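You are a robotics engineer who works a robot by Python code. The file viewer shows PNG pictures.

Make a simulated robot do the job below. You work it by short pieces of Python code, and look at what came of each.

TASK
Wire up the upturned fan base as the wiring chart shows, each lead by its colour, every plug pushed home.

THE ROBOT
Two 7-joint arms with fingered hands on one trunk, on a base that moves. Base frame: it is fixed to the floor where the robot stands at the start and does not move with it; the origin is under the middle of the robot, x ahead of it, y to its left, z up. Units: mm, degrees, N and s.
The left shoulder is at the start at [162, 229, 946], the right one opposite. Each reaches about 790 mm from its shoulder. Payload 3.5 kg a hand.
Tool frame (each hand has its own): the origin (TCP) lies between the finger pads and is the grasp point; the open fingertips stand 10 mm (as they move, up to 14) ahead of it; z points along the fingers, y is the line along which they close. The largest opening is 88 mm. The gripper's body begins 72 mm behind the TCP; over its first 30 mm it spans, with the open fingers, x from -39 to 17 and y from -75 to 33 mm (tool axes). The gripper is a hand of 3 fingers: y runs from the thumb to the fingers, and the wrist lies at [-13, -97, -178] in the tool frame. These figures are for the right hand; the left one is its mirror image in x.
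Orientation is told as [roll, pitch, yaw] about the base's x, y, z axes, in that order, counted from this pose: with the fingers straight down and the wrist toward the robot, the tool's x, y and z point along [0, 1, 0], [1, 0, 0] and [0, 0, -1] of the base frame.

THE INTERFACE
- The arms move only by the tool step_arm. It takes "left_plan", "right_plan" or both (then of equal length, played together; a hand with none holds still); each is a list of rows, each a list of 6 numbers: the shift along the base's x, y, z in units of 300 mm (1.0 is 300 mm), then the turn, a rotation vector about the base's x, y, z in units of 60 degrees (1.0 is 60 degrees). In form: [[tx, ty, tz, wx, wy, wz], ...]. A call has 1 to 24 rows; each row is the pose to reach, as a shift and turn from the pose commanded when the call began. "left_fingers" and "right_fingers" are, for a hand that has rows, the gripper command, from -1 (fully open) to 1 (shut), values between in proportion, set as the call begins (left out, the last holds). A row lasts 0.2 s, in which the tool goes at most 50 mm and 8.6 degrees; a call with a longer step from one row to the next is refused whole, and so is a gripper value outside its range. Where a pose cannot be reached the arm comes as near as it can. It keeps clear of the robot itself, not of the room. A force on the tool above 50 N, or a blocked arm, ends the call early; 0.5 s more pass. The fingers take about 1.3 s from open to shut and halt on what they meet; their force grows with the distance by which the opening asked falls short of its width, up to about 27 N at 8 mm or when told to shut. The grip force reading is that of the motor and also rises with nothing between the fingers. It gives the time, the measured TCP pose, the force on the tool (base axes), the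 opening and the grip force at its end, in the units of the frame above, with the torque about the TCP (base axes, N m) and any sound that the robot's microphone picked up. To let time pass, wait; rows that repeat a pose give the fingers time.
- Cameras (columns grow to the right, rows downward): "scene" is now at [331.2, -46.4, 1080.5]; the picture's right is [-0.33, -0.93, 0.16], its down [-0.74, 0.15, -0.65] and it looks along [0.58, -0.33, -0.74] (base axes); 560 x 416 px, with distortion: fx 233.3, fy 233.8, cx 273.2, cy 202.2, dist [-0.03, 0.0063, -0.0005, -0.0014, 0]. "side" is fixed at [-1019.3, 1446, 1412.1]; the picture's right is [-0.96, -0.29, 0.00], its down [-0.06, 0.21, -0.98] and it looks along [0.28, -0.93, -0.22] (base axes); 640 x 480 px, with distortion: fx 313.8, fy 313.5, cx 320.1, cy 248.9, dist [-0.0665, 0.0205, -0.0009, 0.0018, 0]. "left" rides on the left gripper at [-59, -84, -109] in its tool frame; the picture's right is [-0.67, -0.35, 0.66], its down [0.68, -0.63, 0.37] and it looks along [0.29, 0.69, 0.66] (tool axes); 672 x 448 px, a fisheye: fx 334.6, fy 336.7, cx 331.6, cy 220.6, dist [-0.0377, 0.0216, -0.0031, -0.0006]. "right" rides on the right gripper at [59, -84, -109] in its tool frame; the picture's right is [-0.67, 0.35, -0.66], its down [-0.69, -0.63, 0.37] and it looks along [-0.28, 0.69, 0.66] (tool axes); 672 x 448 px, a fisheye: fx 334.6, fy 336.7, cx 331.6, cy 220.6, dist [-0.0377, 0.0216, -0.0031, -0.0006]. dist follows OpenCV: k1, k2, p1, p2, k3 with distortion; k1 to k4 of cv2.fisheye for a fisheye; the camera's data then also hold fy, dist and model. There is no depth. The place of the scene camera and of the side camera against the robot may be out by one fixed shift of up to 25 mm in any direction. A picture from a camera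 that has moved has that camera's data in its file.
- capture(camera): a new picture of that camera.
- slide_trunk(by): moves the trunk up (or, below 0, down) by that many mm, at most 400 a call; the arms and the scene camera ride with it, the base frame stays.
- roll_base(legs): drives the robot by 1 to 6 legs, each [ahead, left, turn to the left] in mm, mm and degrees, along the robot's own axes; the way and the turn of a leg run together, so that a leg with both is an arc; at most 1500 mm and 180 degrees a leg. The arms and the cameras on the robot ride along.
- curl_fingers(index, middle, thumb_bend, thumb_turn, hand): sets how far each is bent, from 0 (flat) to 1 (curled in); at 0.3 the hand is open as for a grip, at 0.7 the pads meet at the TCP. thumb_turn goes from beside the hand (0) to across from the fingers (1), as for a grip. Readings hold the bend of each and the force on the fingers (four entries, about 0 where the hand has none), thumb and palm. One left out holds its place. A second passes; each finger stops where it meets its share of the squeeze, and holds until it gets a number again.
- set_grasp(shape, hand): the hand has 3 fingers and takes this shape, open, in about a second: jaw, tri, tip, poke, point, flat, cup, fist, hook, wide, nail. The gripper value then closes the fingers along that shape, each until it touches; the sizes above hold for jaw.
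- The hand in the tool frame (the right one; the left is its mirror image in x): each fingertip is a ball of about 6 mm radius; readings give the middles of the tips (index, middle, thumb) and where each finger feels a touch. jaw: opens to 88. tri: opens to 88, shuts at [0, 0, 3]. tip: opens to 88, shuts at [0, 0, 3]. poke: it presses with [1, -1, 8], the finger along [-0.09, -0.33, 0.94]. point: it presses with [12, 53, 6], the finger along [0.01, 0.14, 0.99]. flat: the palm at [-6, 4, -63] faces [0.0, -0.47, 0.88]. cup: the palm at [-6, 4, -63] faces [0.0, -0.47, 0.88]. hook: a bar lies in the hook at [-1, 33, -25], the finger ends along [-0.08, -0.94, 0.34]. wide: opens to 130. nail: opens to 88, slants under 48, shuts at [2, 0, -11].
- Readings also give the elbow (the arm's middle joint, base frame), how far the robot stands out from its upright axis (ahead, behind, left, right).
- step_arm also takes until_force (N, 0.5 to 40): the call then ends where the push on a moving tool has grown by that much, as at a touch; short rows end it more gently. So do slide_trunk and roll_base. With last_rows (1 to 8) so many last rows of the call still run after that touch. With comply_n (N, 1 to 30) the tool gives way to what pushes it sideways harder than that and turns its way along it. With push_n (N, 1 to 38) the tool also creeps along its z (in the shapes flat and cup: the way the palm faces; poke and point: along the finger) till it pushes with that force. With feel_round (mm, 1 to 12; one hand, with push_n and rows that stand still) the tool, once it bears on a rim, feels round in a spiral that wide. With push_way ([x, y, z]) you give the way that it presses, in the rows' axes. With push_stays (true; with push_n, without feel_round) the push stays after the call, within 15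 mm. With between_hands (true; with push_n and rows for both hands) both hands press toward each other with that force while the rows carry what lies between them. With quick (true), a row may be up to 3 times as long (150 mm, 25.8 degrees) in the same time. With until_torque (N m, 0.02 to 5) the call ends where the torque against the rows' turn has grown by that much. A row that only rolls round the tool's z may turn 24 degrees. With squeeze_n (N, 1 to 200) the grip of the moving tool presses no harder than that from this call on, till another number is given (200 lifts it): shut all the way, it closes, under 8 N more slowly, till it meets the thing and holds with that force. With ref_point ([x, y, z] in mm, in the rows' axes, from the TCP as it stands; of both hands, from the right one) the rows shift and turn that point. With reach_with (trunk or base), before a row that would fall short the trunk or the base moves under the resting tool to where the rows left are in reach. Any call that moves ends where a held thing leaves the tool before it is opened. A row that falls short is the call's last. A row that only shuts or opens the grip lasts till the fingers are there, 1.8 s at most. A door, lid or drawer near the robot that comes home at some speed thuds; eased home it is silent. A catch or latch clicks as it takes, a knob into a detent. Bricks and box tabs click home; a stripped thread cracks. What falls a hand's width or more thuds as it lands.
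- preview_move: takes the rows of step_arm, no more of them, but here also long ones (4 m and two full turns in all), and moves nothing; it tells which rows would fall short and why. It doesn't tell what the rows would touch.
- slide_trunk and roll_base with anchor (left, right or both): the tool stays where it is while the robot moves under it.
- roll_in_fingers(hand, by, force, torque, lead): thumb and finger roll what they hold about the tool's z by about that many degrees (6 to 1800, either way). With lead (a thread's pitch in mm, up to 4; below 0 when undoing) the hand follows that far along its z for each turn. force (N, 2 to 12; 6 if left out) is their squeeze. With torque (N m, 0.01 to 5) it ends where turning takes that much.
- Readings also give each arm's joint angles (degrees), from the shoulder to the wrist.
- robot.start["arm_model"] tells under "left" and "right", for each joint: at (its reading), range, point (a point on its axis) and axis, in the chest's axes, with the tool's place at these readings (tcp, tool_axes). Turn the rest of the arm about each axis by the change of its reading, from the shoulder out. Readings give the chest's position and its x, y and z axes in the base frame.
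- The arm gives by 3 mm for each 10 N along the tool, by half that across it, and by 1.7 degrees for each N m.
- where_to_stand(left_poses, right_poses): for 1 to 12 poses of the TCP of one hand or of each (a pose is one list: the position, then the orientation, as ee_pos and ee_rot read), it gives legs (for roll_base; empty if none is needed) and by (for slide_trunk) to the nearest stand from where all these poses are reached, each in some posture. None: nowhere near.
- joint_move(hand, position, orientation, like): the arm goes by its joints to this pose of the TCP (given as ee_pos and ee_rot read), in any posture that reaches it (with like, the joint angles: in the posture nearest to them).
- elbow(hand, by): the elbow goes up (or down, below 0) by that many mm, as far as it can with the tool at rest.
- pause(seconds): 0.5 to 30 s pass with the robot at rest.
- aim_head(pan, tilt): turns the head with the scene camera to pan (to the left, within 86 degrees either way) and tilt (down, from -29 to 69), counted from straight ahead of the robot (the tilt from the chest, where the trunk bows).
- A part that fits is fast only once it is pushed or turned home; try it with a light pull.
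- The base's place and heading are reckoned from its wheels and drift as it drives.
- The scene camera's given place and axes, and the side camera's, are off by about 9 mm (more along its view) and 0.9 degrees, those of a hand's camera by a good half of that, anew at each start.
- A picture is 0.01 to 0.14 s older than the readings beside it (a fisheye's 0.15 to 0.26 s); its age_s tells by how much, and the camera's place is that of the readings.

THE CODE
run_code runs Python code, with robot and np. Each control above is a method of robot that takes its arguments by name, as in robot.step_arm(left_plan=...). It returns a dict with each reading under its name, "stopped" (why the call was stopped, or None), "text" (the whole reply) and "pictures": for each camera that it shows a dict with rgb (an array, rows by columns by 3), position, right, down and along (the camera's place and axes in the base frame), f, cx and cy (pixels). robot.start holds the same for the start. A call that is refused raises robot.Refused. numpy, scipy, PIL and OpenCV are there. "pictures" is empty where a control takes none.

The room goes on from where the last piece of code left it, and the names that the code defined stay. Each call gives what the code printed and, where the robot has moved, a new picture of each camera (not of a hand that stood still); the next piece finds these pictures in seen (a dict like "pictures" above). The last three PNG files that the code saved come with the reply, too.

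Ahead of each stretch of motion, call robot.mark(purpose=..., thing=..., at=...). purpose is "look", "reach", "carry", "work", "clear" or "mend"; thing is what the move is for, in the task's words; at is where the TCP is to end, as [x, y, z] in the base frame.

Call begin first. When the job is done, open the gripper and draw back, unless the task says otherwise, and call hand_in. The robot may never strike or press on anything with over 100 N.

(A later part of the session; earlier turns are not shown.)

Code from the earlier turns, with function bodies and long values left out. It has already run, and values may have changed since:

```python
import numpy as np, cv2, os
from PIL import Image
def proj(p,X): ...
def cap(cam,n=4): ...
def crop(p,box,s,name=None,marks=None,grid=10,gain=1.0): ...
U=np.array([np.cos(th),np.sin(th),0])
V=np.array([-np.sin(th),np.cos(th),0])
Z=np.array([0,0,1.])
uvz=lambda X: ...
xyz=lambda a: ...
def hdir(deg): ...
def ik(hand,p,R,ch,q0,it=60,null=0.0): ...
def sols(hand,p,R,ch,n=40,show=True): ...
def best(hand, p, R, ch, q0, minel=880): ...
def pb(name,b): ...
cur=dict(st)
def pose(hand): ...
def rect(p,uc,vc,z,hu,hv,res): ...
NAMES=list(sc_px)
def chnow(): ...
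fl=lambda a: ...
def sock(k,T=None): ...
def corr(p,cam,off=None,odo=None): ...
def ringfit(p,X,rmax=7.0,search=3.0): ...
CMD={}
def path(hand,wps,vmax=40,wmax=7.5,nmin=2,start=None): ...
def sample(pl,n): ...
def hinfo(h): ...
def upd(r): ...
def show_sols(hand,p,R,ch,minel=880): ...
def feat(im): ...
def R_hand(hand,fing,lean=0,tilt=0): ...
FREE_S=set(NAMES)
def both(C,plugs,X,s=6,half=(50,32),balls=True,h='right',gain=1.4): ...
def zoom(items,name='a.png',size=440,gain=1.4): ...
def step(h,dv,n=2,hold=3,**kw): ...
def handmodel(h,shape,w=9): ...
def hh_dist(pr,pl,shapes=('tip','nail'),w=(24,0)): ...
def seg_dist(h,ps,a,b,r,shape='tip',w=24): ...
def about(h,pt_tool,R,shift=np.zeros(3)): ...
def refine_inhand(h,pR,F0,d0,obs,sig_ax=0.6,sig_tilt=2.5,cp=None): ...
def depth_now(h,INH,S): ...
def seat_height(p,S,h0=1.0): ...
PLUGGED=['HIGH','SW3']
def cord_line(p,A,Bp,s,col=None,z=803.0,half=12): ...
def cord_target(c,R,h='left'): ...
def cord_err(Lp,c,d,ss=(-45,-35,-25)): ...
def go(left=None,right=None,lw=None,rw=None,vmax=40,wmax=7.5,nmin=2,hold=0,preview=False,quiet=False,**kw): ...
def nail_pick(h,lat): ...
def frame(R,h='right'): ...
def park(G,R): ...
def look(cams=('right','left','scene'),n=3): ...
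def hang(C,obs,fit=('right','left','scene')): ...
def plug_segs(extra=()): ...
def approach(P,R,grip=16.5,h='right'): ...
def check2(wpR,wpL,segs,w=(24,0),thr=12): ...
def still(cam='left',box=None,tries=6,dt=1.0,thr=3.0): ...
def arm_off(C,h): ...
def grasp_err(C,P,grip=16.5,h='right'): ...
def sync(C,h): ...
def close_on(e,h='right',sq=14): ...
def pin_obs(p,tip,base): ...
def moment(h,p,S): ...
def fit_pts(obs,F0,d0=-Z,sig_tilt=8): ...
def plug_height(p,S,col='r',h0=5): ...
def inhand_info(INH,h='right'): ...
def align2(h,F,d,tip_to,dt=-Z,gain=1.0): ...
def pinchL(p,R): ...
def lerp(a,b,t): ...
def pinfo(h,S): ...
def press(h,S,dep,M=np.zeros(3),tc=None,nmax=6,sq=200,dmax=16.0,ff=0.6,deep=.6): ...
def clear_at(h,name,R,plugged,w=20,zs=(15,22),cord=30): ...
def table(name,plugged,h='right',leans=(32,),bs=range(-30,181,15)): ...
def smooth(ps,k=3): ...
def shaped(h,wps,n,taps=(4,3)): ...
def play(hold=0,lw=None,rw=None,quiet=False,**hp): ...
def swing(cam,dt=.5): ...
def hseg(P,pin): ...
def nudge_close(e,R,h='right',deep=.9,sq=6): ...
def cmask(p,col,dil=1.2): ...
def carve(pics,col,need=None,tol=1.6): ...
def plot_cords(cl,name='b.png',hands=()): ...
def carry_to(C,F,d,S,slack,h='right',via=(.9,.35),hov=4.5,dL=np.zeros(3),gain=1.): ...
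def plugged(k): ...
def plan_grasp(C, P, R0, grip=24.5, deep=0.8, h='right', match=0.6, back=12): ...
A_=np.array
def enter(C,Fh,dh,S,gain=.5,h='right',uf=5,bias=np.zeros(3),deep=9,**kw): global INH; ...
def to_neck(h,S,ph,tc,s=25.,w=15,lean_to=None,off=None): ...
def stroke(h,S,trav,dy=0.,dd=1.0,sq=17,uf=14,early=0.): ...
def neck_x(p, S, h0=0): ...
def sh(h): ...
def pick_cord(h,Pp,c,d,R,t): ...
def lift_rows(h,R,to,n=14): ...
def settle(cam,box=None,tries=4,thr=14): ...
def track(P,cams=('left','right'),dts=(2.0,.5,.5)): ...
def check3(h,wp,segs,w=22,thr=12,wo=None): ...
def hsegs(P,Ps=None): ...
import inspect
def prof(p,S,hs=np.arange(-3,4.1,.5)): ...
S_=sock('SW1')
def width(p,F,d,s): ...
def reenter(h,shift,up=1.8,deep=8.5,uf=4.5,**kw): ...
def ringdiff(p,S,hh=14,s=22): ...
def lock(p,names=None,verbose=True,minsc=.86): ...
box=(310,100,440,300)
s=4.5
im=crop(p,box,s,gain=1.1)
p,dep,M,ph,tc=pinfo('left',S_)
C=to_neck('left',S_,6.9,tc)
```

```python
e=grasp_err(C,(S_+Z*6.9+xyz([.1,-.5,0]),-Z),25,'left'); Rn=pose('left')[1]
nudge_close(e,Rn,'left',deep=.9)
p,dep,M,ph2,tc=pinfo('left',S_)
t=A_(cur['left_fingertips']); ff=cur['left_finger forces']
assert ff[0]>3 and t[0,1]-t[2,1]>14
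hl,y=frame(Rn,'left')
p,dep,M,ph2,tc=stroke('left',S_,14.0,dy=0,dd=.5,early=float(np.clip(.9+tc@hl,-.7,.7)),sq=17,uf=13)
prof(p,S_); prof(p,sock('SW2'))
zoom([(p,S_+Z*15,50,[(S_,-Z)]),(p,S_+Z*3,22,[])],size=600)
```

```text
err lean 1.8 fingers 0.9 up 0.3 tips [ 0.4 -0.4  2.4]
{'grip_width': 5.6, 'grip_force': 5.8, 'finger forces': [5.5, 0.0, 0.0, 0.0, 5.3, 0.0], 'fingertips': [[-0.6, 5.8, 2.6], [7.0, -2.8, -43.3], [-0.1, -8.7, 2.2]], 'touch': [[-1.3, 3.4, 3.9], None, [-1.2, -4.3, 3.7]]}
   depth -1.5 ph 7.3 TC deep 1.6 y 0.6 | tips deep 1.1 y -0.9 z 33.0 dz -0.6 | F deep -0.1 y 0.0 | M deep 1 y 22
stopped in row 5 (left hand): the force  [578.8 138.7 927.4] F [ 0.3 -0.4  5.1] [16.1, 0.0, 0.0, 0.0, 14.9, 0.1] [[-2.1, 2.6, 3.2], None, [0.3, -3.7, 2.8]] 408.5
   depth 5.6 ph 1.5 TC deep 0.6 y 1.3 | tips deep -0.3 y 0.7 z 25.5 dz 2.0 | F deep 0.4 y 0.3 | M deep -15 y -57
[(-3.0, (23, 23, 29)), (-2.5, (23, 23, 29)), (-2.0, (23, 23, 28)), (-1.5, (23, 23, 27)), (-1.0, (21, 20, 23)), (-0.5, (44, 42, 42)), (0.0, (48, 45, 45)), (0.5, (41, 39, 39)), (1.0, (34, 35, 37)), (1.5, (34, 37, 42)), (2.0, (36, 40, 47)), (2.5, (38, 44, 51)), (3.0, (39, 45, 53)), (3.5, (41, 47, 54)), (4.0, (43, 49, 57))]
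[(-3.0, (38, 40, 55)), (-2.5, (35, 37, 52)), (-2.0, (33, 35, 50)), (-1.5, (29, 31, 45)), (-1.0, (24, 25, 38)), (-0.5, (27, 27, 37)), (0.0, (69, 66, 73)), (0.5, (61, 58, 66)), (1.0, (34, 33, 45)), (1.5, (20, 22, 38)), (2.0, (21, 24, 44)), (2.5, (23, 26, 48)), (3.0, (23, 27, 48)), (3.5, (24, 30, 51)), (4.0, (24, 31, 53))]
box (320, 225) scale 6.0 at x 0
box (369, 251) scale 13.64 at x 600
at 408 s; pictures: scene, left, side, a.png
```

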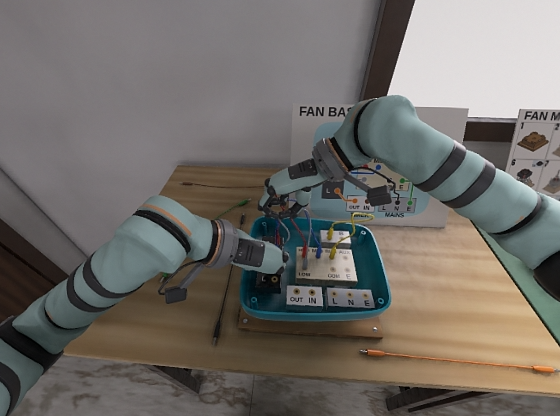

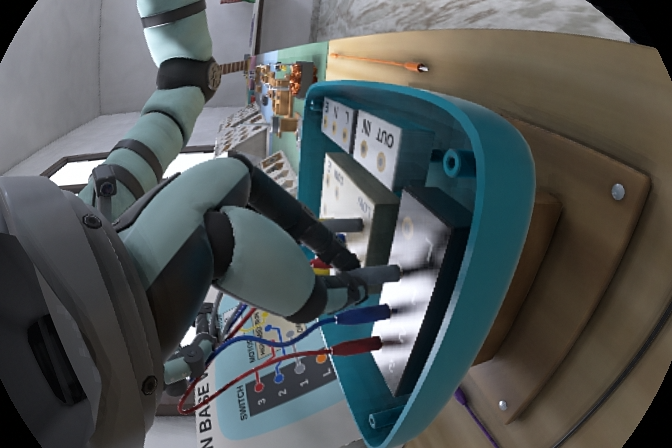

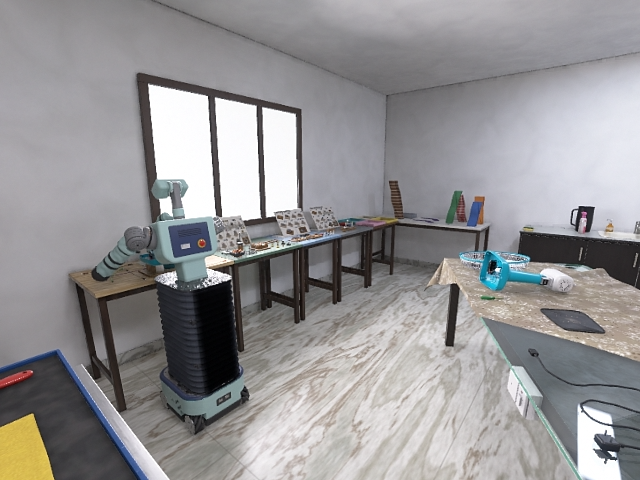

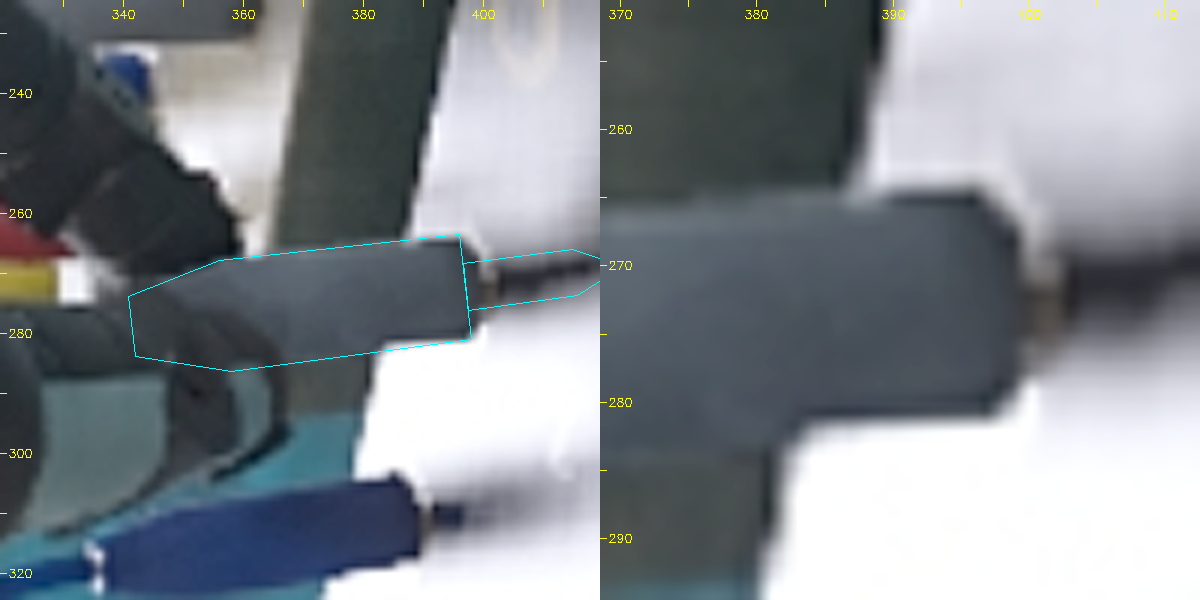

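```python
plugged('SW1')
table('SWL',PLUGGED,'left',leans=(35,),bs=range(60,151,10))
table('OUT',PLUGGED+['SWL'],'left',leans=(35,),bs=range(60,151,10))
ps=lock(corr(cap('scene',5),'scene'))
im,us,vs=rect(ps,475,-185,803,45,190,.3)
im=np.ascontiguousarray(im)
for v_ in range(-360,1,20):
    j=int((vs[0]-v_)/.3); cv2.line(im,(j,0),(j,8),(255,255,0)); cv2.putText(im,str(v_),(j-14,20),0,.38,(255,255,0))
for u_ in range(440,511,10):
    i=int((us[0]-u_)/.3); cv2.line(im,(0,i),(8,i),(255,255,0)); cv2.putText(im,str(u_),(10,i+4),0,.38,(255,255,0))
Image.fromarray(im).save('a.png'); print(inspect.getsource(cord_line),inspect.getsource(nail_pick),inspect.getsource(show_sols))
```

```text
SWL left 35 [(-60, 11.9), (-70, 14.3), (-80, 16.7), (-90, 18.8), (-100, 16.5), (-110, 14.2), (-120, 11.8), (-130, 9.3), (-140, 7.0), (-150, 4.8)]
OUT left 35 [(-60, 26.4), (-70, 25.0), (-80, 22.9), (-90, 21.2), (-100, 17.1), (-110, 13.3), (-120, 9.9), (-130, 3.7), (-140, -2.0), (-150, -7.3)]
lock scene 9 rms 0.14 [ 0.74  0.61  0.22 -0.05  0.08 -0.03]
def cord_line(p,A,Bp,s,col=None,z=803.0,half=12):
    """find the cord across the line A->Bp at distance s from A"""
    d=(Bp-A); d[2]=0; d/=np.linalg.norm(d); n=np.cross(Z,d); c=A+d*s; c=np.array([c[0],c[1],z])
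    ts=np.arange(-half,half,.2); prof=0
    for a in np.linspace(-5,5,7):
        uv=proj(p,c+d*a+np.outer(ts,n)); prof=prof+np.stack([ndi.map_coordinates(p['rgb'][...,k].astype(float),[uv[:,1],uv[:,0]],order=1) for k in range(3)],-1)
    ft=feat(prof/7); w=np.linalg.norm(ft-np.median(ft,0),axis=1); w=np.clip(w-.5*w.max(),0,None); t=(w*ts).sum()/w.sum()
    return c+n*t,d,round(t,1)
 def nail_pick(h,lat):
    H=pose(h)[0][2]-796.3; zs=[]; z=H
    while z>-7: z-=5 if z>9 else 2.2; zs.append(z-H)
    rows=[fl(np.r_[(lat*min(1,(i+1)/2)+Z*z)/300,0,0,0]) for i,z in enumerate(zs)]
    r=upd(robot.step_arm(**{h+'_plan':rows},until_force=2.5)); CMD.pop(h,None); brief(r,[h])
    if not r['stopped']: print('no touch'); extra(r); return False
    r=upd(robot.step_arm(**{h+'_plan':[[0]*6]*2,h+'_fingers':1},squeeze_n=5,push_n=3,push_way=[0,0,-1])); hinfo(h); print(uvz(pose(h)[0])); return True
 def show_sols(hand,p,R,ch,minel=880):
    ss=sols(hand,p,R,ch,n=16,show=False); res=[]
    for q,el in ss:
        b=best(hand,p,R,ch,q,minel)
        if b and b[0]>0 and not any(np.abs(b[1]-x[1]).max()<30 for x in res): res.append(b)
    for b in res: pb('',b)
at 408 s; pictures: a.png
```

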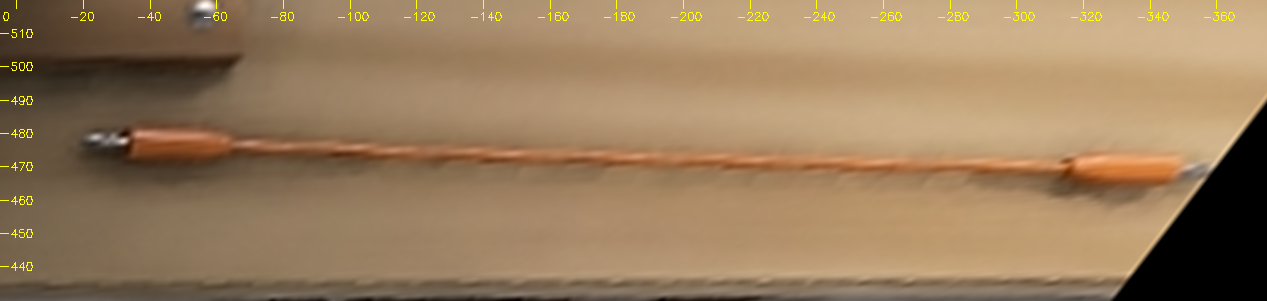

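```python
c=xyz([472.3,-217,803]); dC=xyz([-6.5,-250,0]); dC/=np.linalg.norm(dC)
bC=np.degrees(np.arctan2(uvz(dC)[1],uvz(dC)[0]))-90; print(bC)
RP=R_hand('right',bC%360,0,0); hov=cord_target(c,RP,'right')+Z*24
pH,RHc=pose('right'); CMD['right']=(pH,RHc)
wr=[(pH+Z*30+xyz([3,0,0]),RHc),(pH+Z*88+xyz([-5,-25,0]),R_hand('right',105,0,12)),(xyz([520,-60,1060]),R_hand('right',145,0,6)),(xyz([476,-200,920]),R_hand('right',175,0,1)),(hov+Z*25,RP),(hov,RP)]
r=go(right=wr,preview=True)
RI=R_hand('left',-90,35)
for bh,th in ((135,14),(150,14),(165,14),(150,0),(165,0)):
    RH=R_hand('right',bh,0,th); Fl=xyz([552,128,952]); pHw=Fl+Z*172-hdir(bh-87)*28; Fs=pHw-Z*110+hdir(bh+93)*31
    Gw=Fl+Z*17
    print(bh,th,uvz(pHw).round(),'short',seg_dist('left',(Gw,RI),Fs-Z*14,Fs+Z*80,4.5,'tip',22),'hh',hh_dist((pHw,RH),(Gw,RI),('nail','tip'),(0,22)))
    show_sols('right',pHw,RH,chnow())
```

```text
-181.48935472655143
right hand would fall short: row 6, 7, 8, 9, 10, 11, 12, 13, 14, 15, 16, 17 (row 6: joint 5 at its end (1 is at the shoulder); short by 8.0 mm and 2.0 degrees; another posture of the arm reaches the last pose; with reach_with the robot looks for a place from which the rows are in reach)
135 14 [ 533.  107. 1124.] short (np.float64(1.0), 'palm') hh (np.float64(38.7), 'md0', 'wrist')
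    (19, array([ 142.,   48., -118.,   90., -145.,  -90.,  -73.]), array([ 446., -185., 1333.]))
    (54, array([ 95.,  42., -46.,  90., -78., 109.,  90.]), array([ 522., -208., 1143.]))
150 14 [ 539.  103. 1124.] short (np.float64(9.3), 'ix0') hh (np.float64(43.5), 'md0', 'wrist')
    (51, array([119.,  45., -83.,  80., -52., 112.,  56.]), array([ 501., -189., 1246.]))
165 14 [ 546.  101. 1124.] short (np.float64(13.6), 'ix0') hh (np.float64(49.2), 'md0', 'wrist')
    (34, array([ 133.,   36., -108.,   70.,  -48.,  130.,   21.]), array([ 484., -130., 1295.]))
150 0 [ 539.  103. 1124.] short (np.float64(9.3), 'ix0') hh (np.float64(35.1), 'md0', 'wrist')
    (51, array([117.,  44., -73.,  85., -69., 113.,  66.]), array([ 503., -186., 1243.]))
165 0 [ 546.  101. 1124.] short (np.float64(13.6), 'ix0') hh (np.float64(41.8), 'md0', 'wrist')
    (22, array([ 147.,   35., -122.,   77., -142., -115.,  -81.]), array([ 442., -113., 1347.]))
    (41, array([126.,  40., -86.,  78., -67., 123.,  40.]), array([ 494., -156., 1274.]))
at 408 s; pictures: scene, side
```

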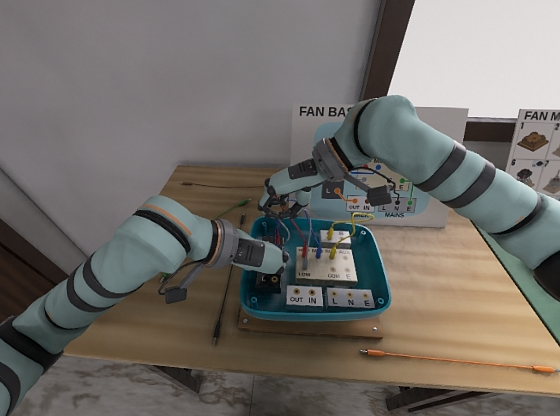

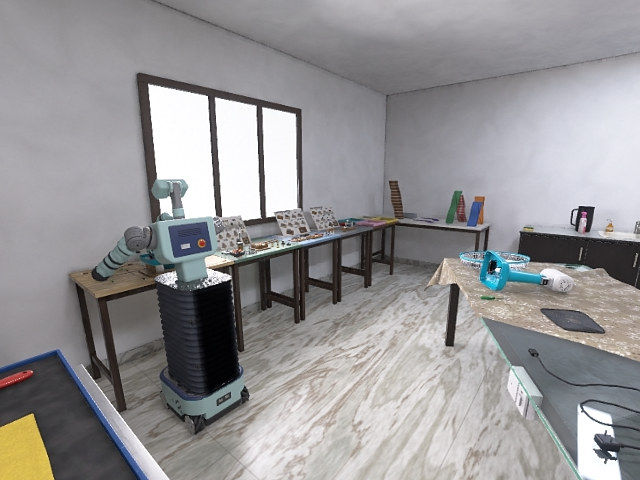

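```python
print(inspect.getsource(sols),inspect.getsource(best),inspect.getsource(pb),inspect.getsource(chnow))
print([j['range'] for j in robot.start['arm_model']['right']['joints']] if 'joints' in robot.start['arm_model']['right'] else robot.start['arm_model']['right'])
for b,le,ti in ((180,0,0),(165,0,0),(150,0,0),(0,0,0),(15,0,0),(30,0,0)):
    print('pick',b); show_sols('right',xyz([472,-217,800]),R_hand('right',b,le,ti),chnow())
```

```text
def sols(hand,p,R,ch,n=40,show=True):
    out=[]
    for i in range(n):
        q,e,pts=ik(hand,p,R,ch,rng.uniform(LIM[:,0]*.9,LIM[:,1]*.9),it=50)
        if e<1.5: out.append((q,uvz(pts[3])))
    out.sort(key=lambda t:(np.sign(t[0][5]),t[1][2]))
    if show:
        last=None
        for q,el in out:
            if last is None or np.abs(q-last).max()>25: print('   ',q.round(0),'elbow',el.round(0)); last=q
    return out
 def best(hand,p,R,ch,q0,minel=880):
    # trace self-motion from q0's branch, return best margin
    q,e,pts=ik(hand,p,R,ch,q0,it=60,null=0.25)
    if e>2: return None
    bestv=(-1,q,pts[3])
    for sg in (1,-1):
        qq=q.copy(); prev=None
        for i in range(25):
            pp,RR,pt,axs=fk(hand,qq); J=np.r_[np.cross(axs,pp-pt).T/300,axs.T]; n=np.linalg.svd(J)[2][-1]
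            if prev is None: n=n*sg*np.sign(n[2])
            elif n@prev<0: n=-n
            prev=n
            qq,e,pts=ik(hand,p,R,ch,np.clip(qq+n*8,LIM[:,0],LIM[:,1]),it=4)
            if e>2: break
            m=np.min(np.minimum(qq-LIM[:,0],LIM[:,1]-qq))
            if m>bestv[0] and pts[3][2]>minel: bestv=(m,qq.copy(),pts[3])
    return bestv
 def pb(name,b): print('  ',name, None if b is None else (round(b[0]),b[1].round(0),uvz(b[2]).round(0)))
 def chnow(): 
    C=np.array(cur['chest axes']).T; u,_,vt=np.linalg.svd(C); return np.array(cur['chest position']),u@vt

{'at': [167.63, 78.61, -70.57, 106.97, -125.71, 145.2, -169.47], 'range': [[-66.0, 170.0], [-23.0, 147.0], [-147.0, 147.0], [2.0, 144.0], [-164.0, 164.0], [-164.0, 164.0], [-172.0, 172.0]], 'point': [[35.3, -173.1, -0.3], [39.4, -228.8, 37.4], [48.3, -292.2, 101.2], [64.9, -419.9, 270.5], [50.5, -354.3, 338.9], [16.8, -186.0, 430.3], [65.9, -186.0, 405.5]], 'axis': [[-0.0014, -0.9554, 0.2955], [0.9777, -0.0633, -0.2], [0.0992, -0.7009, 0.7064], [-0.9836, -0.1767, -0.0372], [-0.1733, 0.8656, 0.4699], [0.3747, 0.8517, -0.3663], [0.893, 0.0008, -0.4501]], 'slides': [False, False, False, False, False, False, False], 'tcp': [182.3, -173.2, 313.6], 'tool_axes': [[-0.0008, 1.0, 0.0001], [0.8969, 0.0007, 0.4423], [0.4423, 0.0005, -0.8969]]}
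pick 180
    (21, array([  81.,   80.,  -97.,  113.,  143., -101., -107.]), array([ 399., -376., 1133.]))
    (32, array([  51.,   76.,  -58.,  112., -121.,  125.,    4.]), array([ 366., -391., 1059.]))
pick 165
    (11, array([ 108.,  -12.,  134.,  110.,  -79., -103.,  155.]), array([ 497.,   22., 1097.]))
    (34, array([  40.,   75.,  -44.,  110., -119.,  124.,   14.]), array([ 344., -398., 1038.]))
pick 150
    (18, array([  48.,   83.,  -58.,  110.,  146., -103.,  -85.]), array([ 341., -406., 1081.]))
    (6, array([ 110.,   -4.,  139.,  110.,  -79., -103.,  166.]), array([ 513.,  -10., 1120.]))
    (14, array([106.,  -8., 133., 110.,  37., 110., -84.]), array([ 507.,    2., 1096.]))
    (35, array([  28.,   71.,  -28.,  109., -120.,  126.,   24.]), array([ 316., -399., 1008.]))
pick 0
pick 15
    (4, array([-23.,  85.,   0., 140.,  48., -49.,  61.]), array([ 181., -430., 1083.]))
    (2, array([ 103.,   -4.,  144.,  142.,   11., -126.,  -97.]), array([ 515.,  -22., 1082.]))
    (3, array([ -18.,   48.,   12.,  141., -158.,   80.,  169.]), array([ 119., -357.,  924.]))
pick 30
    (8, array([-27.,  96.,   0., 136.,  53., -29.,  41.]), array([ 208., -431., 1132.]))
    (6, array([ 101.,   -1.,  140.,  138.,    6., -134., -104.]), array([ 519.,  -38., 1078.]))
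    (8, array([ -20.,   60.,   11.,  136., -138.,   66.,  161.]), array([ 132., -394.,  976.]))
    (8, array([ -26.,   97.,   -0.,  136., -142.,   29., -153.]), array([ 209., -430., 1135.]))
at 408 s; pictures: none, as the robot has not moved
```

```python
def pv(**kw):
    import io,contextlib
    b=io.StringIO()
    with contextlib.redirect_stdout(b): r=go(preview=True,**kw)
    return b.getvalue().strip()[:260]
for bend in (178.5,170,160):
  RPx=R_hand('right',bend,0,0); hv=cord_target(c,RPx,'right')+Z*24
  for b1,b2 in ((105,135),(100,120),(110,150)):
    wr=[(pH+Z*30+xyz([3,0,0]),RHc),(pH+Z*88+xyz([-5,-25,0]),R_hand('right',98,0,12)),(xyz([520,-60,1060]),R_hand('right',b1,0,6)),(xyz([476,-200,940]),R_hand('right',b2,0,1)),(hv+Z*25,RPx),(hv,RPx),(hv-Z*26,RPx)]
    print(bend,b1,b2,pv(right=wr))
```

```text
178.5 105 135 right hand would fall short: row 10, 11, 12, 13, 14, 15, 16, 17, 18, 19, 20, 21 (row 10: joint 5 at its end (1 is at the shoulder); short by 19.0 mm and 3.0 degrees; another posture of the arm reaches the last pose; with reach_with the robot looks for a place 
178.5 100 120 every row is in reach
178.5 110 150 right hand would fall short: row 9, 10, 11, 12, 13, 14, 15, 16, 17, 18, 19, 20 (row 9: joint 5 at its end (1 is at the shoulder); short by 7.0 mm and 2.0 degrees; another posture of the arm reaches the last pose; with reach_with the robot looks for a place fro
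170 105 135 right hand would fall short: row 10, 11, 12, 13, 14, 15, 16, 17, 18, 19 (row 10: joint 5 at its end (1 is at the shoulder); short by 15.0 mm and 3.0 degrees; another posture of the arm reaches the last pose; with reach_with the robot looks for a place from whi
170 100 120 every row is in reach
170 110 150 right hand would fall short: row 9, 10, 11, 12, 13, 14, 15, 16, 17, 18, 19 (row 9: joint 5 at its end (1 is at the shoulder); short by 3.0 mm and 1.0 degrees; another posture of the arm reaches the last pose; with reach_with the robot looks for a place from wh
160 105 135 right hand would fall short: row 10, 11, 12, 13, 14, 15, 16, 17 (row 10: joint 5 at its end (1 is at the shoulder); short by 8.0 mm and 2.0 degrees; another posture of the arm reaches the last pose; with reach_with the robot looks for a place from which the ro
160 100 120 every row is in reach
160 110 150 right hand would fall short: row 9, 10, 11, 12, 13, 14, 15, 16, 17 (row 9: joint 5 at its end (1 is at the shoulder); short by 14.0 mm and 3.0 degrees; another posture of the arm reaches the last pose; with reach_with the robot looks for a place from which the
at 408 s; pictures: scene, side
```

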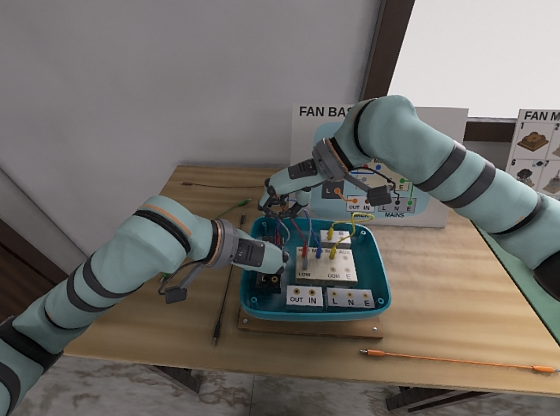

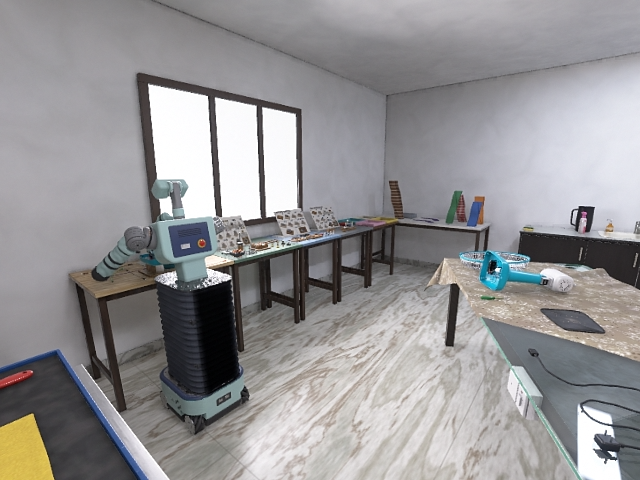

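```python
RP=R_hand('right',174,0,0); hov=cord_target(c,RP,'right')+Z*24
RI=R_hand('left',-118,35); Gw=xyz([548,122,969]); wait=Gw-RI[:,2]*90-RI[:,1]*25
p0,R0=pose('left'); CMD['left']=(p0,R0); hl,y=frame(R0,'left')
L=[(p0,R0)]*2+sample(path('left',[(p0+Z*9+hl*8,R0),(p0+Z*30+hl*30,R0),(wait,RI)]),8)
Rr=[(pH,RHc)]*3+sample(path('right',[(pH+Z*55,RHc),(pH+Z*84+xyz([-5,-12,0]),R_hand('right',98,0,12))]),7)
print([float(hh_dist(b,a,('nail','tip'),(20,20))[0]) for a,b in zip(L,Rr)])
robot.mark(purpose='clear',thing='grey lead',at=fl(Rr[-1][0]))
r=play(left=L,right=Rr,lw=22,rw=20,squeeze_n=6)
C=look()
```

```text
[35.9, 35.9, 40.9, 52.3, 62.4, 68.8, 73.8, 78.3, 82.4, 84.0]
left 10 max step 21 mm 3.6 deg
right 10 max step 15 mm 0.8 deg
left uvz [ 515.5  168.  1040.9] rot [35.0, 0.2, -140.9] F [ 0.6  0.2 -0.4] w 24.3 gf 0.1 q [ 63.  50. -21. 137. 119. -93. -12.] el [ 455.  525. 1025.]
right uvz [ 615.2  127.2 1073.7] rot [-0.1, -12.2, 75.1] F [-0.3  0.3  0.6] w 20.0 gf 0.0 q [ 87.  43. -43.  95. 136. -86.  -4.] el [ 518. -230. 1105.]
lock right 6 rms 0.04 [-0.39 -1.43 -0.19  0.01  0.01  0.06]
lock left 8 rms 0.11 [ 0.57 -0.55 -0.66 -0.05  0.02 -0.01]
lock scene 9 rms 0.10 [ 0.94  0.69  0.25 -0.05  0.06 -0.01]
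at 413 s; pictures: scene, right, left, side
```

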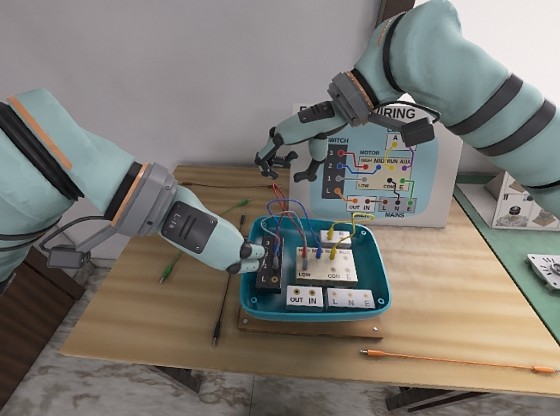

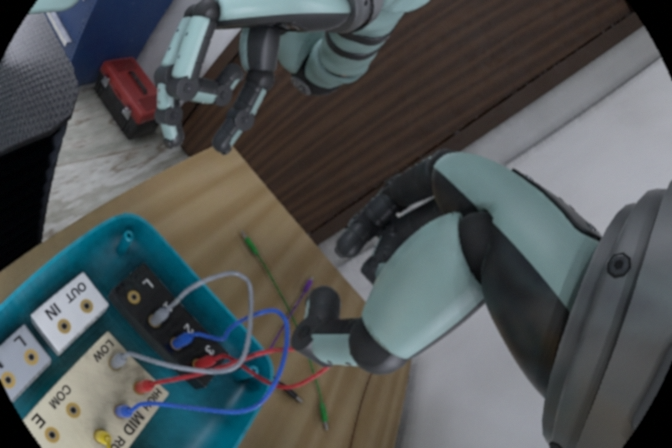

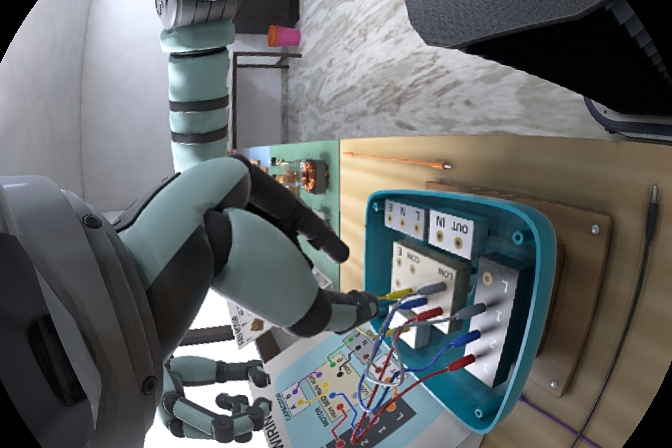

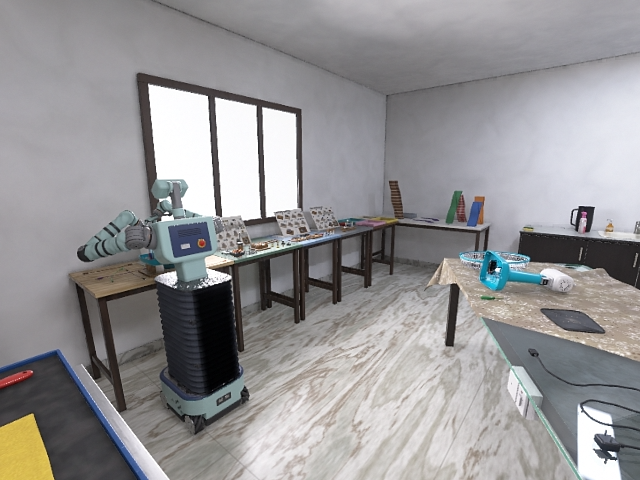

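```python
wr=[(xyz([525,-60,1055]),R_hand('right',100,0,6)),(xyz([478,-200,940]),R_hand('right',120,0,1)),(hov+Z*25,RP),(hov,RP)]
t_=pv(right=wr); print(t_); assert 'every row' in t_
robot.mark(purpose='reach',thing='orange lead',at=fl(hov))
r=go(right=wr,rw=15,hold=2)
pr=corr(cap('right',4),'right')
t=cord_err(pr,c,dC,(-45,-35,-25,25,35,45)); print(t)
zoom([(pr,c,110,[])],size=700)
```

```text
every row is in reach
right uvz [ 471.6 -214.9  818.8] rot [-0.2, 0.0, 150.9] F [-1.  -0.5  0.7] w 14.7 gf 0.0 q [  44.   76.  -45.  114.  152. -131.  -79.] el [ 350. -398. 1047.]
[np.float64(-7.8), np.float64(-0.5), np.float64(8.3), np.float64(2.3), np.float64(2.3), np.float64(2.1)]
box (187, 174) scale 3.18 at x 0
at 418 s; pictures: scene, right, side, a.png
```

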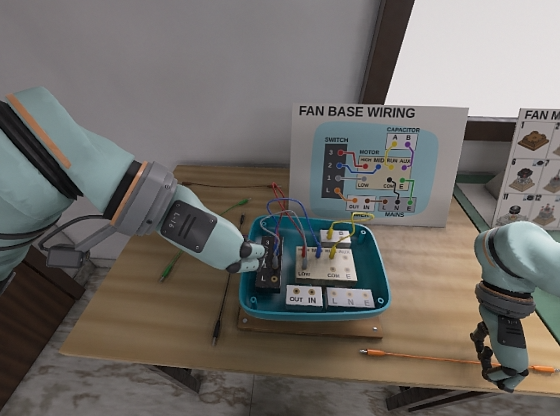

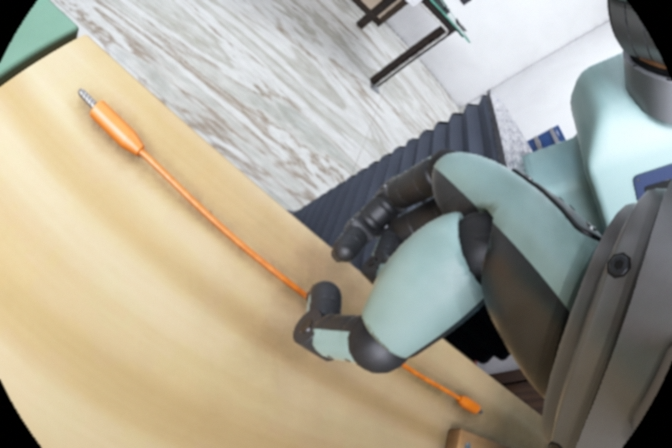

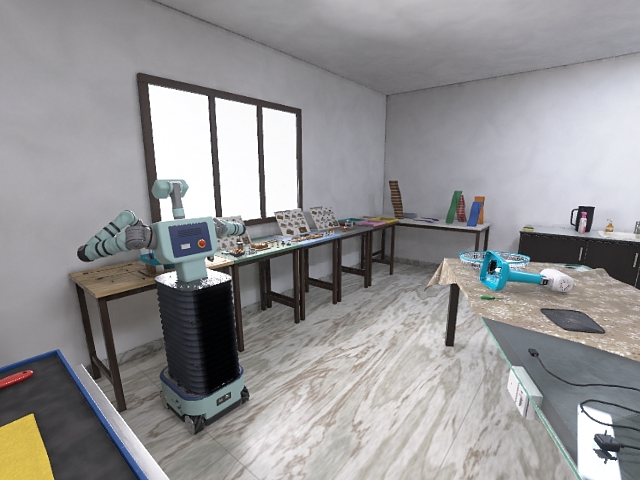

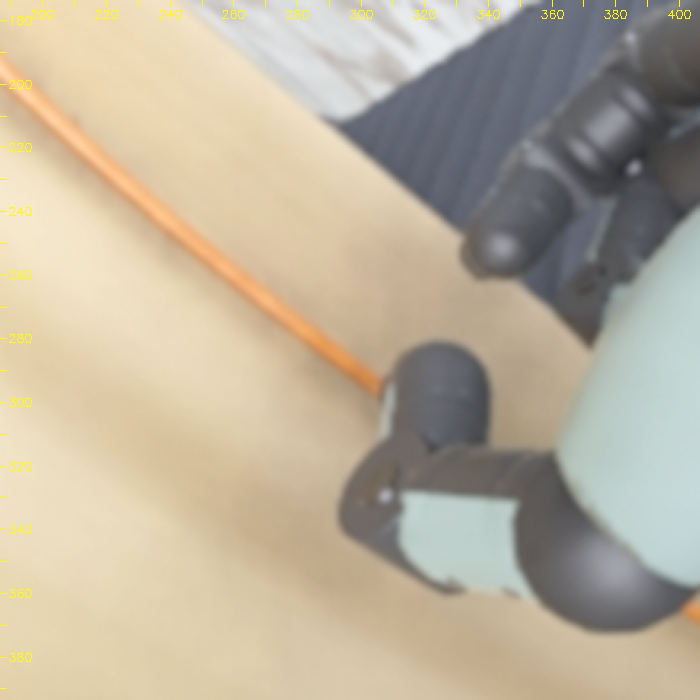

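```python
RH=R_hand('right',118,0,14)
pHw=xyz([524,104,1128])
wl1=[(xyz([476,-204,900]),R_hand('right',140,0,1)),(xyz([480,-185,970]),R_hand('right',116,0,4)),(xyz([485,-150,1050]),R_hand('right',108,0,10))]
wl2=[(xyz([490,-90,1115]),R_hand('right',108,0,14)),(xyz([505,20,1128]),R_hand('right',112,0,14)),(pHw,RH)]
t_=pv(right=wl1+wl2); print(t_); assert 'every row' in t_
robot.mark(purpose='reach',thing='orange lead',at=fl(cord_target(c,RP,'right')))
ok=pick_cord('right',pr,c,dC,RP,2.3)
pr2=corr(cap('right',3),'right'); zoom([(pr2,c,60,[])],size=600)
```

```text
right hand would fall short: row 7, 8, 9, 10, 11, 12, 13, 14, 15, 16, 17, 18, 19 (row 7: joint 5 at its end (1 is at the shoulder); short by 13.0 mm and 4.0 degrees; another posture of the arm reaches the last pose; with reach_with the robot looks for a place 
Traceback (most recent call last):
  File "code250", line 5, in <module>
    t_=pv(right=wl1+wl2); print(t_); assert 'every row' in t_
                                            ^^^^^^^^^^^^^^^^^
AssertionError
at 418 s; pictures: scene, side
```

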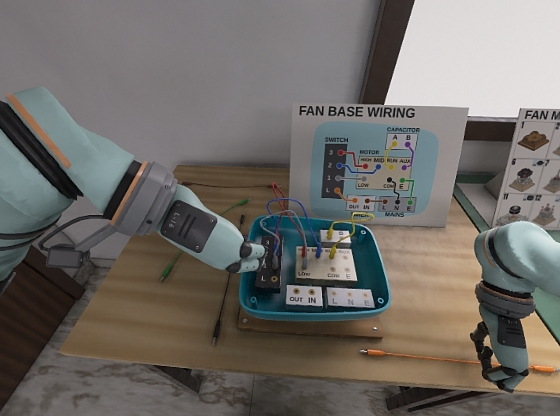

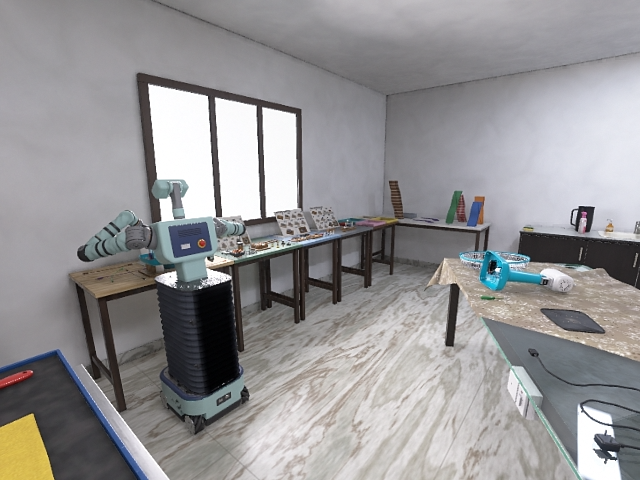

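```python
def qpath(h,wps,n=14):
    q=A_(cur[h+'_joints'] if h+'_joints' in cur else cur[h+'_joint angles'],float); out=[]
    for p_,R_ in sample(path(h,wps),n):
        q,e_,pts=ik(h,p_,R_,chnow(),q,it=30); out.append((uvz(p_).round(),q.round(),round(e_,1)))
    return out
print([k for k in cur if 'joint' in k])
for b1,b2,b3,ti in ((130,105,95,14),(130,105,85,14),(135,110,95,24),(125,100,90,20)):
  for bend,z_ in ((118,1128),(110,1128)):
    wl1=[(xyz([476,-204,900]),R_hand('right',b1,0,ti*.3)),(xyz([480,-185,970]),R_hand('right',b2,0,ti*.7)),(xyz([485,-150,1050]),R_hand('right',b3,0,ti))]
    wl2=[(xyz([490,-90,1110]),R_hand('right',b3,0,ti)),(xyz([505,20,z_]),R_hand('right',(b3+bend)/2,0,ti)),(xyz([524,104,z_]),R_hand('right',bend,0,ti))]
    print(b1,b2,b3,ti,bend,pv(right=wl1+wl2)[:150])
```

```text
['left_joint angles', 'right_joint angles', "left joints allow a turn about the tool's z of", "right joints allow a turn about the tool's z of"]
130 105 95 14 118 right hand would fall short: row 8, 9, 10, 11, 12, 13, 14, 15, 16 (row 8: joint 5 at its end (1 is at the shoulder); short by 8.0 mm and 2.0 degrees; 
130 105 95 14 110 right hand would fall short: row 8, 9, 10, 11, 12, 13, 14, 15, 16 (row 8: joint 5 at its end (1 is at the shoulder); short by 8.0 mm and 2.0 degrees; 
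130 105 85 14 118 right hand would fall short: row 8, 9, 10 (row 8: joint 5 at its end (1 is at the shoulder); short by 12.0 mm and 3.0 degrees; another posture of the 
130 105 85 14 110 right hand would fall short: row 8, 9, 10 (row 8: joint 5 at its end (1 is at the shoulder); short by 12.0 mm and 3.0 degrees; another posture of the 
135 110 95 24 118 right hand would fall short: row 6, 7, 8, 9, 10, 11, 12, 13, 14, 15, 16, 17, 18, 19, 20 (row 6: joint 5 at its end (1 is at the shoulder); short by 17
135 110 95 24 110 right hand would fall short: row 6, 7, 8, 9, 10, 11, 12, 13, 14, 15, 16, 17, 18, 19, 20 (row 6: joint 5 at its end (1 is at the shoulder); short by 17
125 100 90 20 118 right hand would fall short: row 9, 10, 12 (row 9: joint 5 at its end (1 is at the shoulder); short by 12.0 mm and 3.0 degrees; another posture of the
125 100 90 20 110 right hand would fall short: row 9, 10, 12 (row 9: joint 5 at its end (1 is at the shoulder); short by 12.0 mm and 3.0 degrees; another posture of the
at 418 s; pictures: scene, side
```

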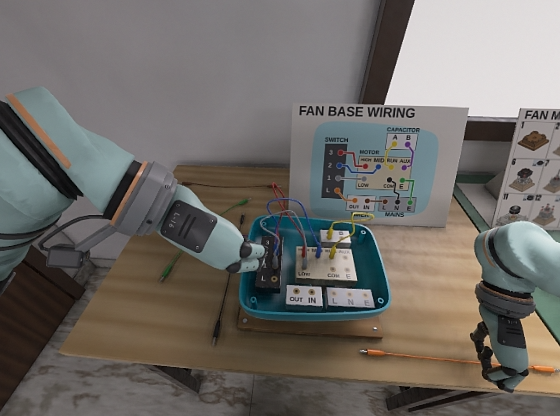

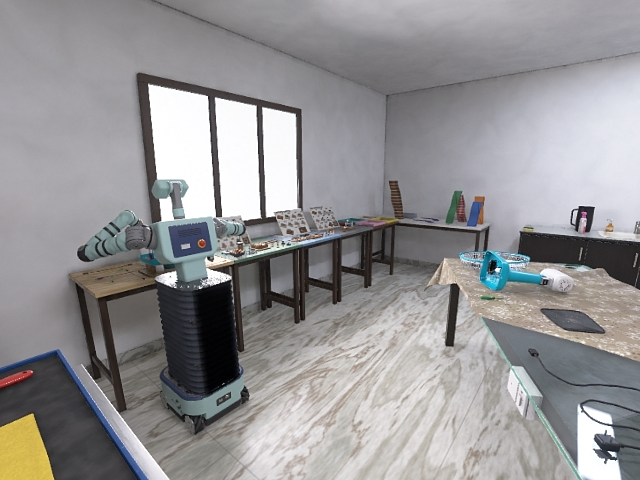

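```python
qA=A_([75,50,-50,105,135,-90,-20.])
def q5(pt,b,le,ti):
    q,e_,pts=ik('right',xyz(pt),R_hand('right',b,le,ti),chnow(),qA,it=60,null=.25)
    return (int(q[4]),int(q[5])) if e_<1.5 else None
for pt in ([478,-195,940],[485,-150,1050],[490,-90,1110],[530,-90,1110],[505,20,1128],[524,104,1128],[548,104,1128],[524,104,1100]):
    print(pt)
    for le,ti in ((0,0),(0,14),(12,0),(12,14)):
        print('   ',le,ti,[(b,q5(pt,b,le,ti)) for b in (80,95,110,120)])
```

```text
[478, -195, 940]
    0 0 [(80, (159, -52)), (95, (161, -67)), (110, (160, -86)), (120, (162, -97))]
    0 14 [(80, (164, -58)), (95, None), (110, None), (120, None)]
    12 0 [(80, (152, -37)), (95, (161, -50)), (110, (163, -65)), (120, None)]
    12 14 [(80, (163, -47)), (95, (156, -78)), (110, (163, -98)), (120, None)]
[485, -150, 1050]
    0 0 [(80, (164, -70)), (95, (164, -97)), (110, None), (120, None)]
    0 14 [(80, None), (95, None), (110, None), (120, None)]
    12 0 [(80, (157, -57)), (95, (163, -69)), (110, None), (120, None)]
    12 14 [(80, (163, -57)), (95, (162, -86)), (110, None), (120, None)]
[490, -90, 1110]
    0 0 [(80, (158, -86)), (95, None), (110, None), (120, None)]
    0 14 [(80, (159, -76)), (95, None), (110, None), (120, None)]
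    12 0 [(80, (149, -77)), (95, (158, -86)), (110, None), (120, None)]
    12 14 [(80, (149, -74)), (95, (161, -83)), (110, None), (120, None)]
[530, -90, 1110]
    0 0 [(80, (154, -91)), (95, (163, -101)), (110, None), (120, None)]
    0 14 [(80, (155, -80)), (95, (164, -99)), (110, None), (120, None)]
    12 0 [(80, (145, -83)), (95, (154, -91)), (110, (163, -101)), (120, None)]
    12 14 [(80, (149, -70)), (95, (158, -87)), (110, None), (120, None)]
[505, 20, 1128]
    0 0 [(80, (143, -86)), (95, (152, -93)), (110, (161, -101)), (120, None)]
    0 14 [(80, (138, -72)), (95, (149, -83)), (110, (160, -96)), (120, None)]
    12 0 [(80, (134, -84)), (95, (142, -87)), (110, (151, -93)), (120, (157, -99))]
    12 14 [(80, (129, -69)), (95, (141, -77)), (110, (153, -88)), (120, (160, -97))]
[524, 104, 1128]
    0 0 [(80, (133, -84)), (95, (142, -90)), (110, (151, -99)), (120, (157, -106))]
    0 14 [(80, (124, -70)), (95, (137, -79)), (110, (149, -92)), (120, (157, -101))]
    12 0 [(80, (123, -84)), (95, (131, -85)), (110, (140, -91)), (120, (147, -96))]
    12 14 [(80, (114, -71)), (95, (127, -74)), (110, (140, -84)), (120, (149, -93))]
[548, 104, 1128]
    0 0 [(80, (134, -86)), (95, (142, -93)), (110, (152, -102)), (120, (158, -109))]
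    0 14 [(80, (125, -72)), (95, (138, -82)), (110, (150, -95)), (120, (158, -105))]
    12 0 [(80, (123, -84)), (95, (131, -87)), (110, (141, -93)), (120, (147, -99))]
    12 14 [(80, (114, -71)), (95, (128, -76)), (110, (141, -87)), (120, (150, -96))]
[524, 104, 1100]
    0 0 [(80, (129, -82)), (95, (138, -87)), (110, (147, -96)), (120, (154, -102))]
    0 14 [(80, (119, -68)), (95, (133, -76)), (110, (146, -89)), (120, (154, -98))]
    12 0 [(80, (118, -82)), (95, (127, -83)), (110, (136, -88)), (120, (143, -94))]
    12 14 [(80, (109, -69)), (95, (123, -72)), (110, (137, -82)), (120, (146, -90))]
at 418 s; pictures: none, as the robot has not moved
```

```python
RH=R_hand('right',117,3,8); pHw=xyz([526,106,1126])
for b3 in (88,84,80):
    wl1=[(xyz([484,-205,895]),R_hand('right',132,0,0)),(xyz([505,-188,970]),R_hand('right',104,1,0)),(xyz([525,-150,1050]),R_hand('right',b3,4,0))]
    wl2=[(xyz([528,-95,1112]),R_hand('right',b3,5,2)),(xyz([524,15,1126]),R_hand('right',100,4,6)),(pHw,RH)]
    t_=pv(right=wl1+wl2); print(b3,t_[:150])
    if 'every row' in t_: break
assert 'every row' in t_
robot.mark(purpose='reach',thing='orange lead',at=fl(cord_target(c,RP,'right')))
ok=pick_cord('right',pr,c,dC,RP,2.3)
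pr2=corr(cap('right',3),'right'); zoom([(pr2,c,60,[])],size=600)
```

```text
88 every row is in reach
lat [ 3.  -0.1  0. ]
STOPPED: stopped in row 9 (right hand): the force on the tool changed by as much as was asked; the commanded pose now lies on the row's line, as far along as the tool got
right uvz [ 473.  -215.1  794.1] rot [-0.2, 0.0, 150.9] F [ 0.6 -0.1 -0.3] w 15.8 gf 0.0 q [  42.   74.  -45.  112.  148. -130.  -80.] el [ 348. -393. 1032.]
{'grip_width': 0.0, 'grip_force': 4.9, 'finger forces': [0.0, 0.0, 0.0, 0.0, 1.8, 0.0], 'fingertips': [[3.5, 3.2, -10.1], [-7.8, -2.8, -45.1], [2.3, -7.5, -10.7]], 'touch': [None, None, [-0.9, -2.2, -3.9]]}
[ 473.19621361 -214.67296856  794.2       ]
box (274, 209) scale 5.0 at x 0
at 422 s; pictures: scene, right, side, a.png
```

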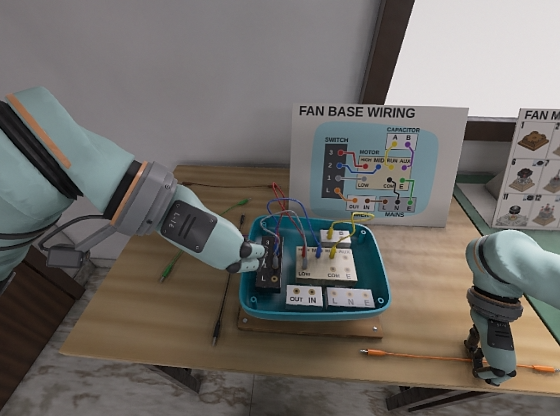

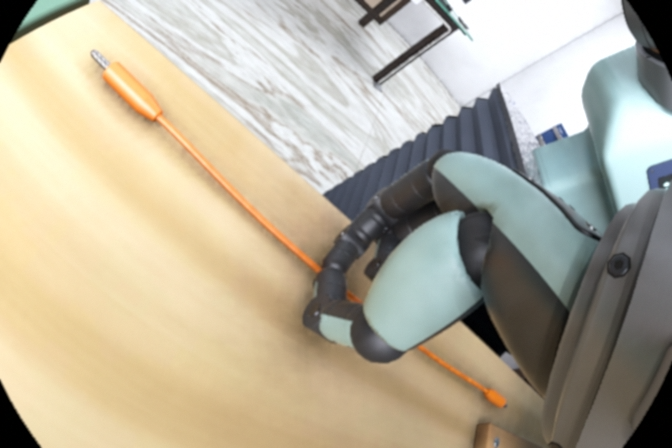

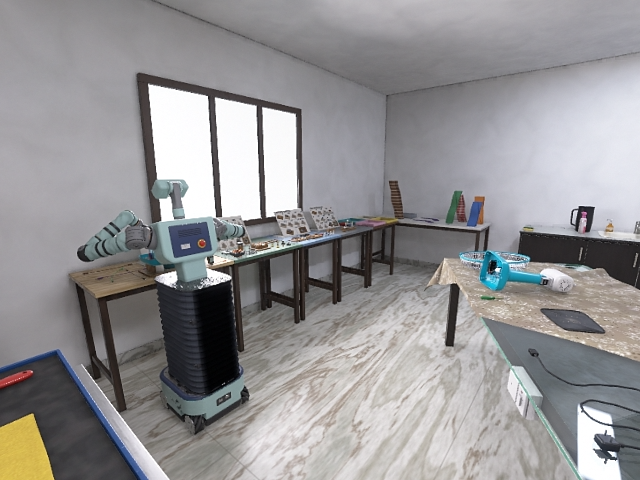

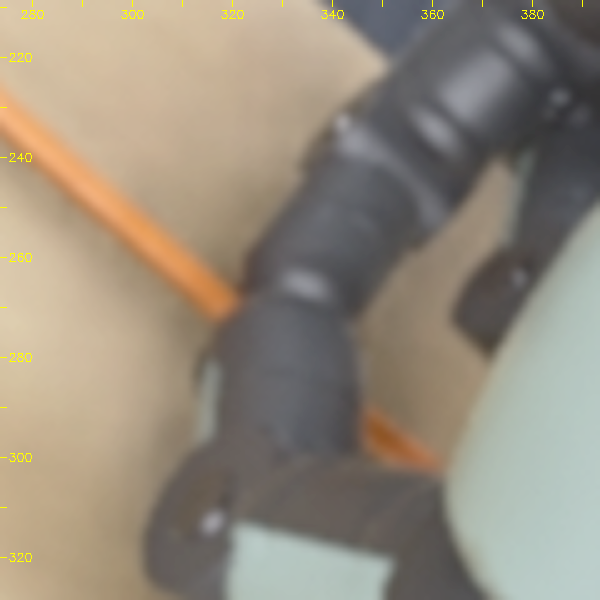

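```python
robot.mark(purpose='carry',thing='orange lead',at=fl(pHw))
rows=lift_rows('right',RP,wl1[:2],13)
r=play(right=rows); hinfo('right')
```

```text
right 16 max step 17 mm 6.0 deg
right uvz [ 505.3 -187.7  970.4] rot [-1.1, 0.0, 81.3] F [ 0.2  1.2 -0.5] w 0.0 gf 5.2 q [ 42. 102. -29. 119. 163. -87. -52.] el [ 284. -419. 1173.]
{'grip_width': 0.0, 'grip_force': 5.2, 'finger forces': [0.1, 0.0, 0.0, 0.0, 0.1, 0.0], 'fingertips': [[3.5, 3.2, -10.1], [-8.4, -2.0, -46.3], [2.3, -7.5, -10.7]], 'touch': None}
at 426 s; pictures: scene, right, side
```

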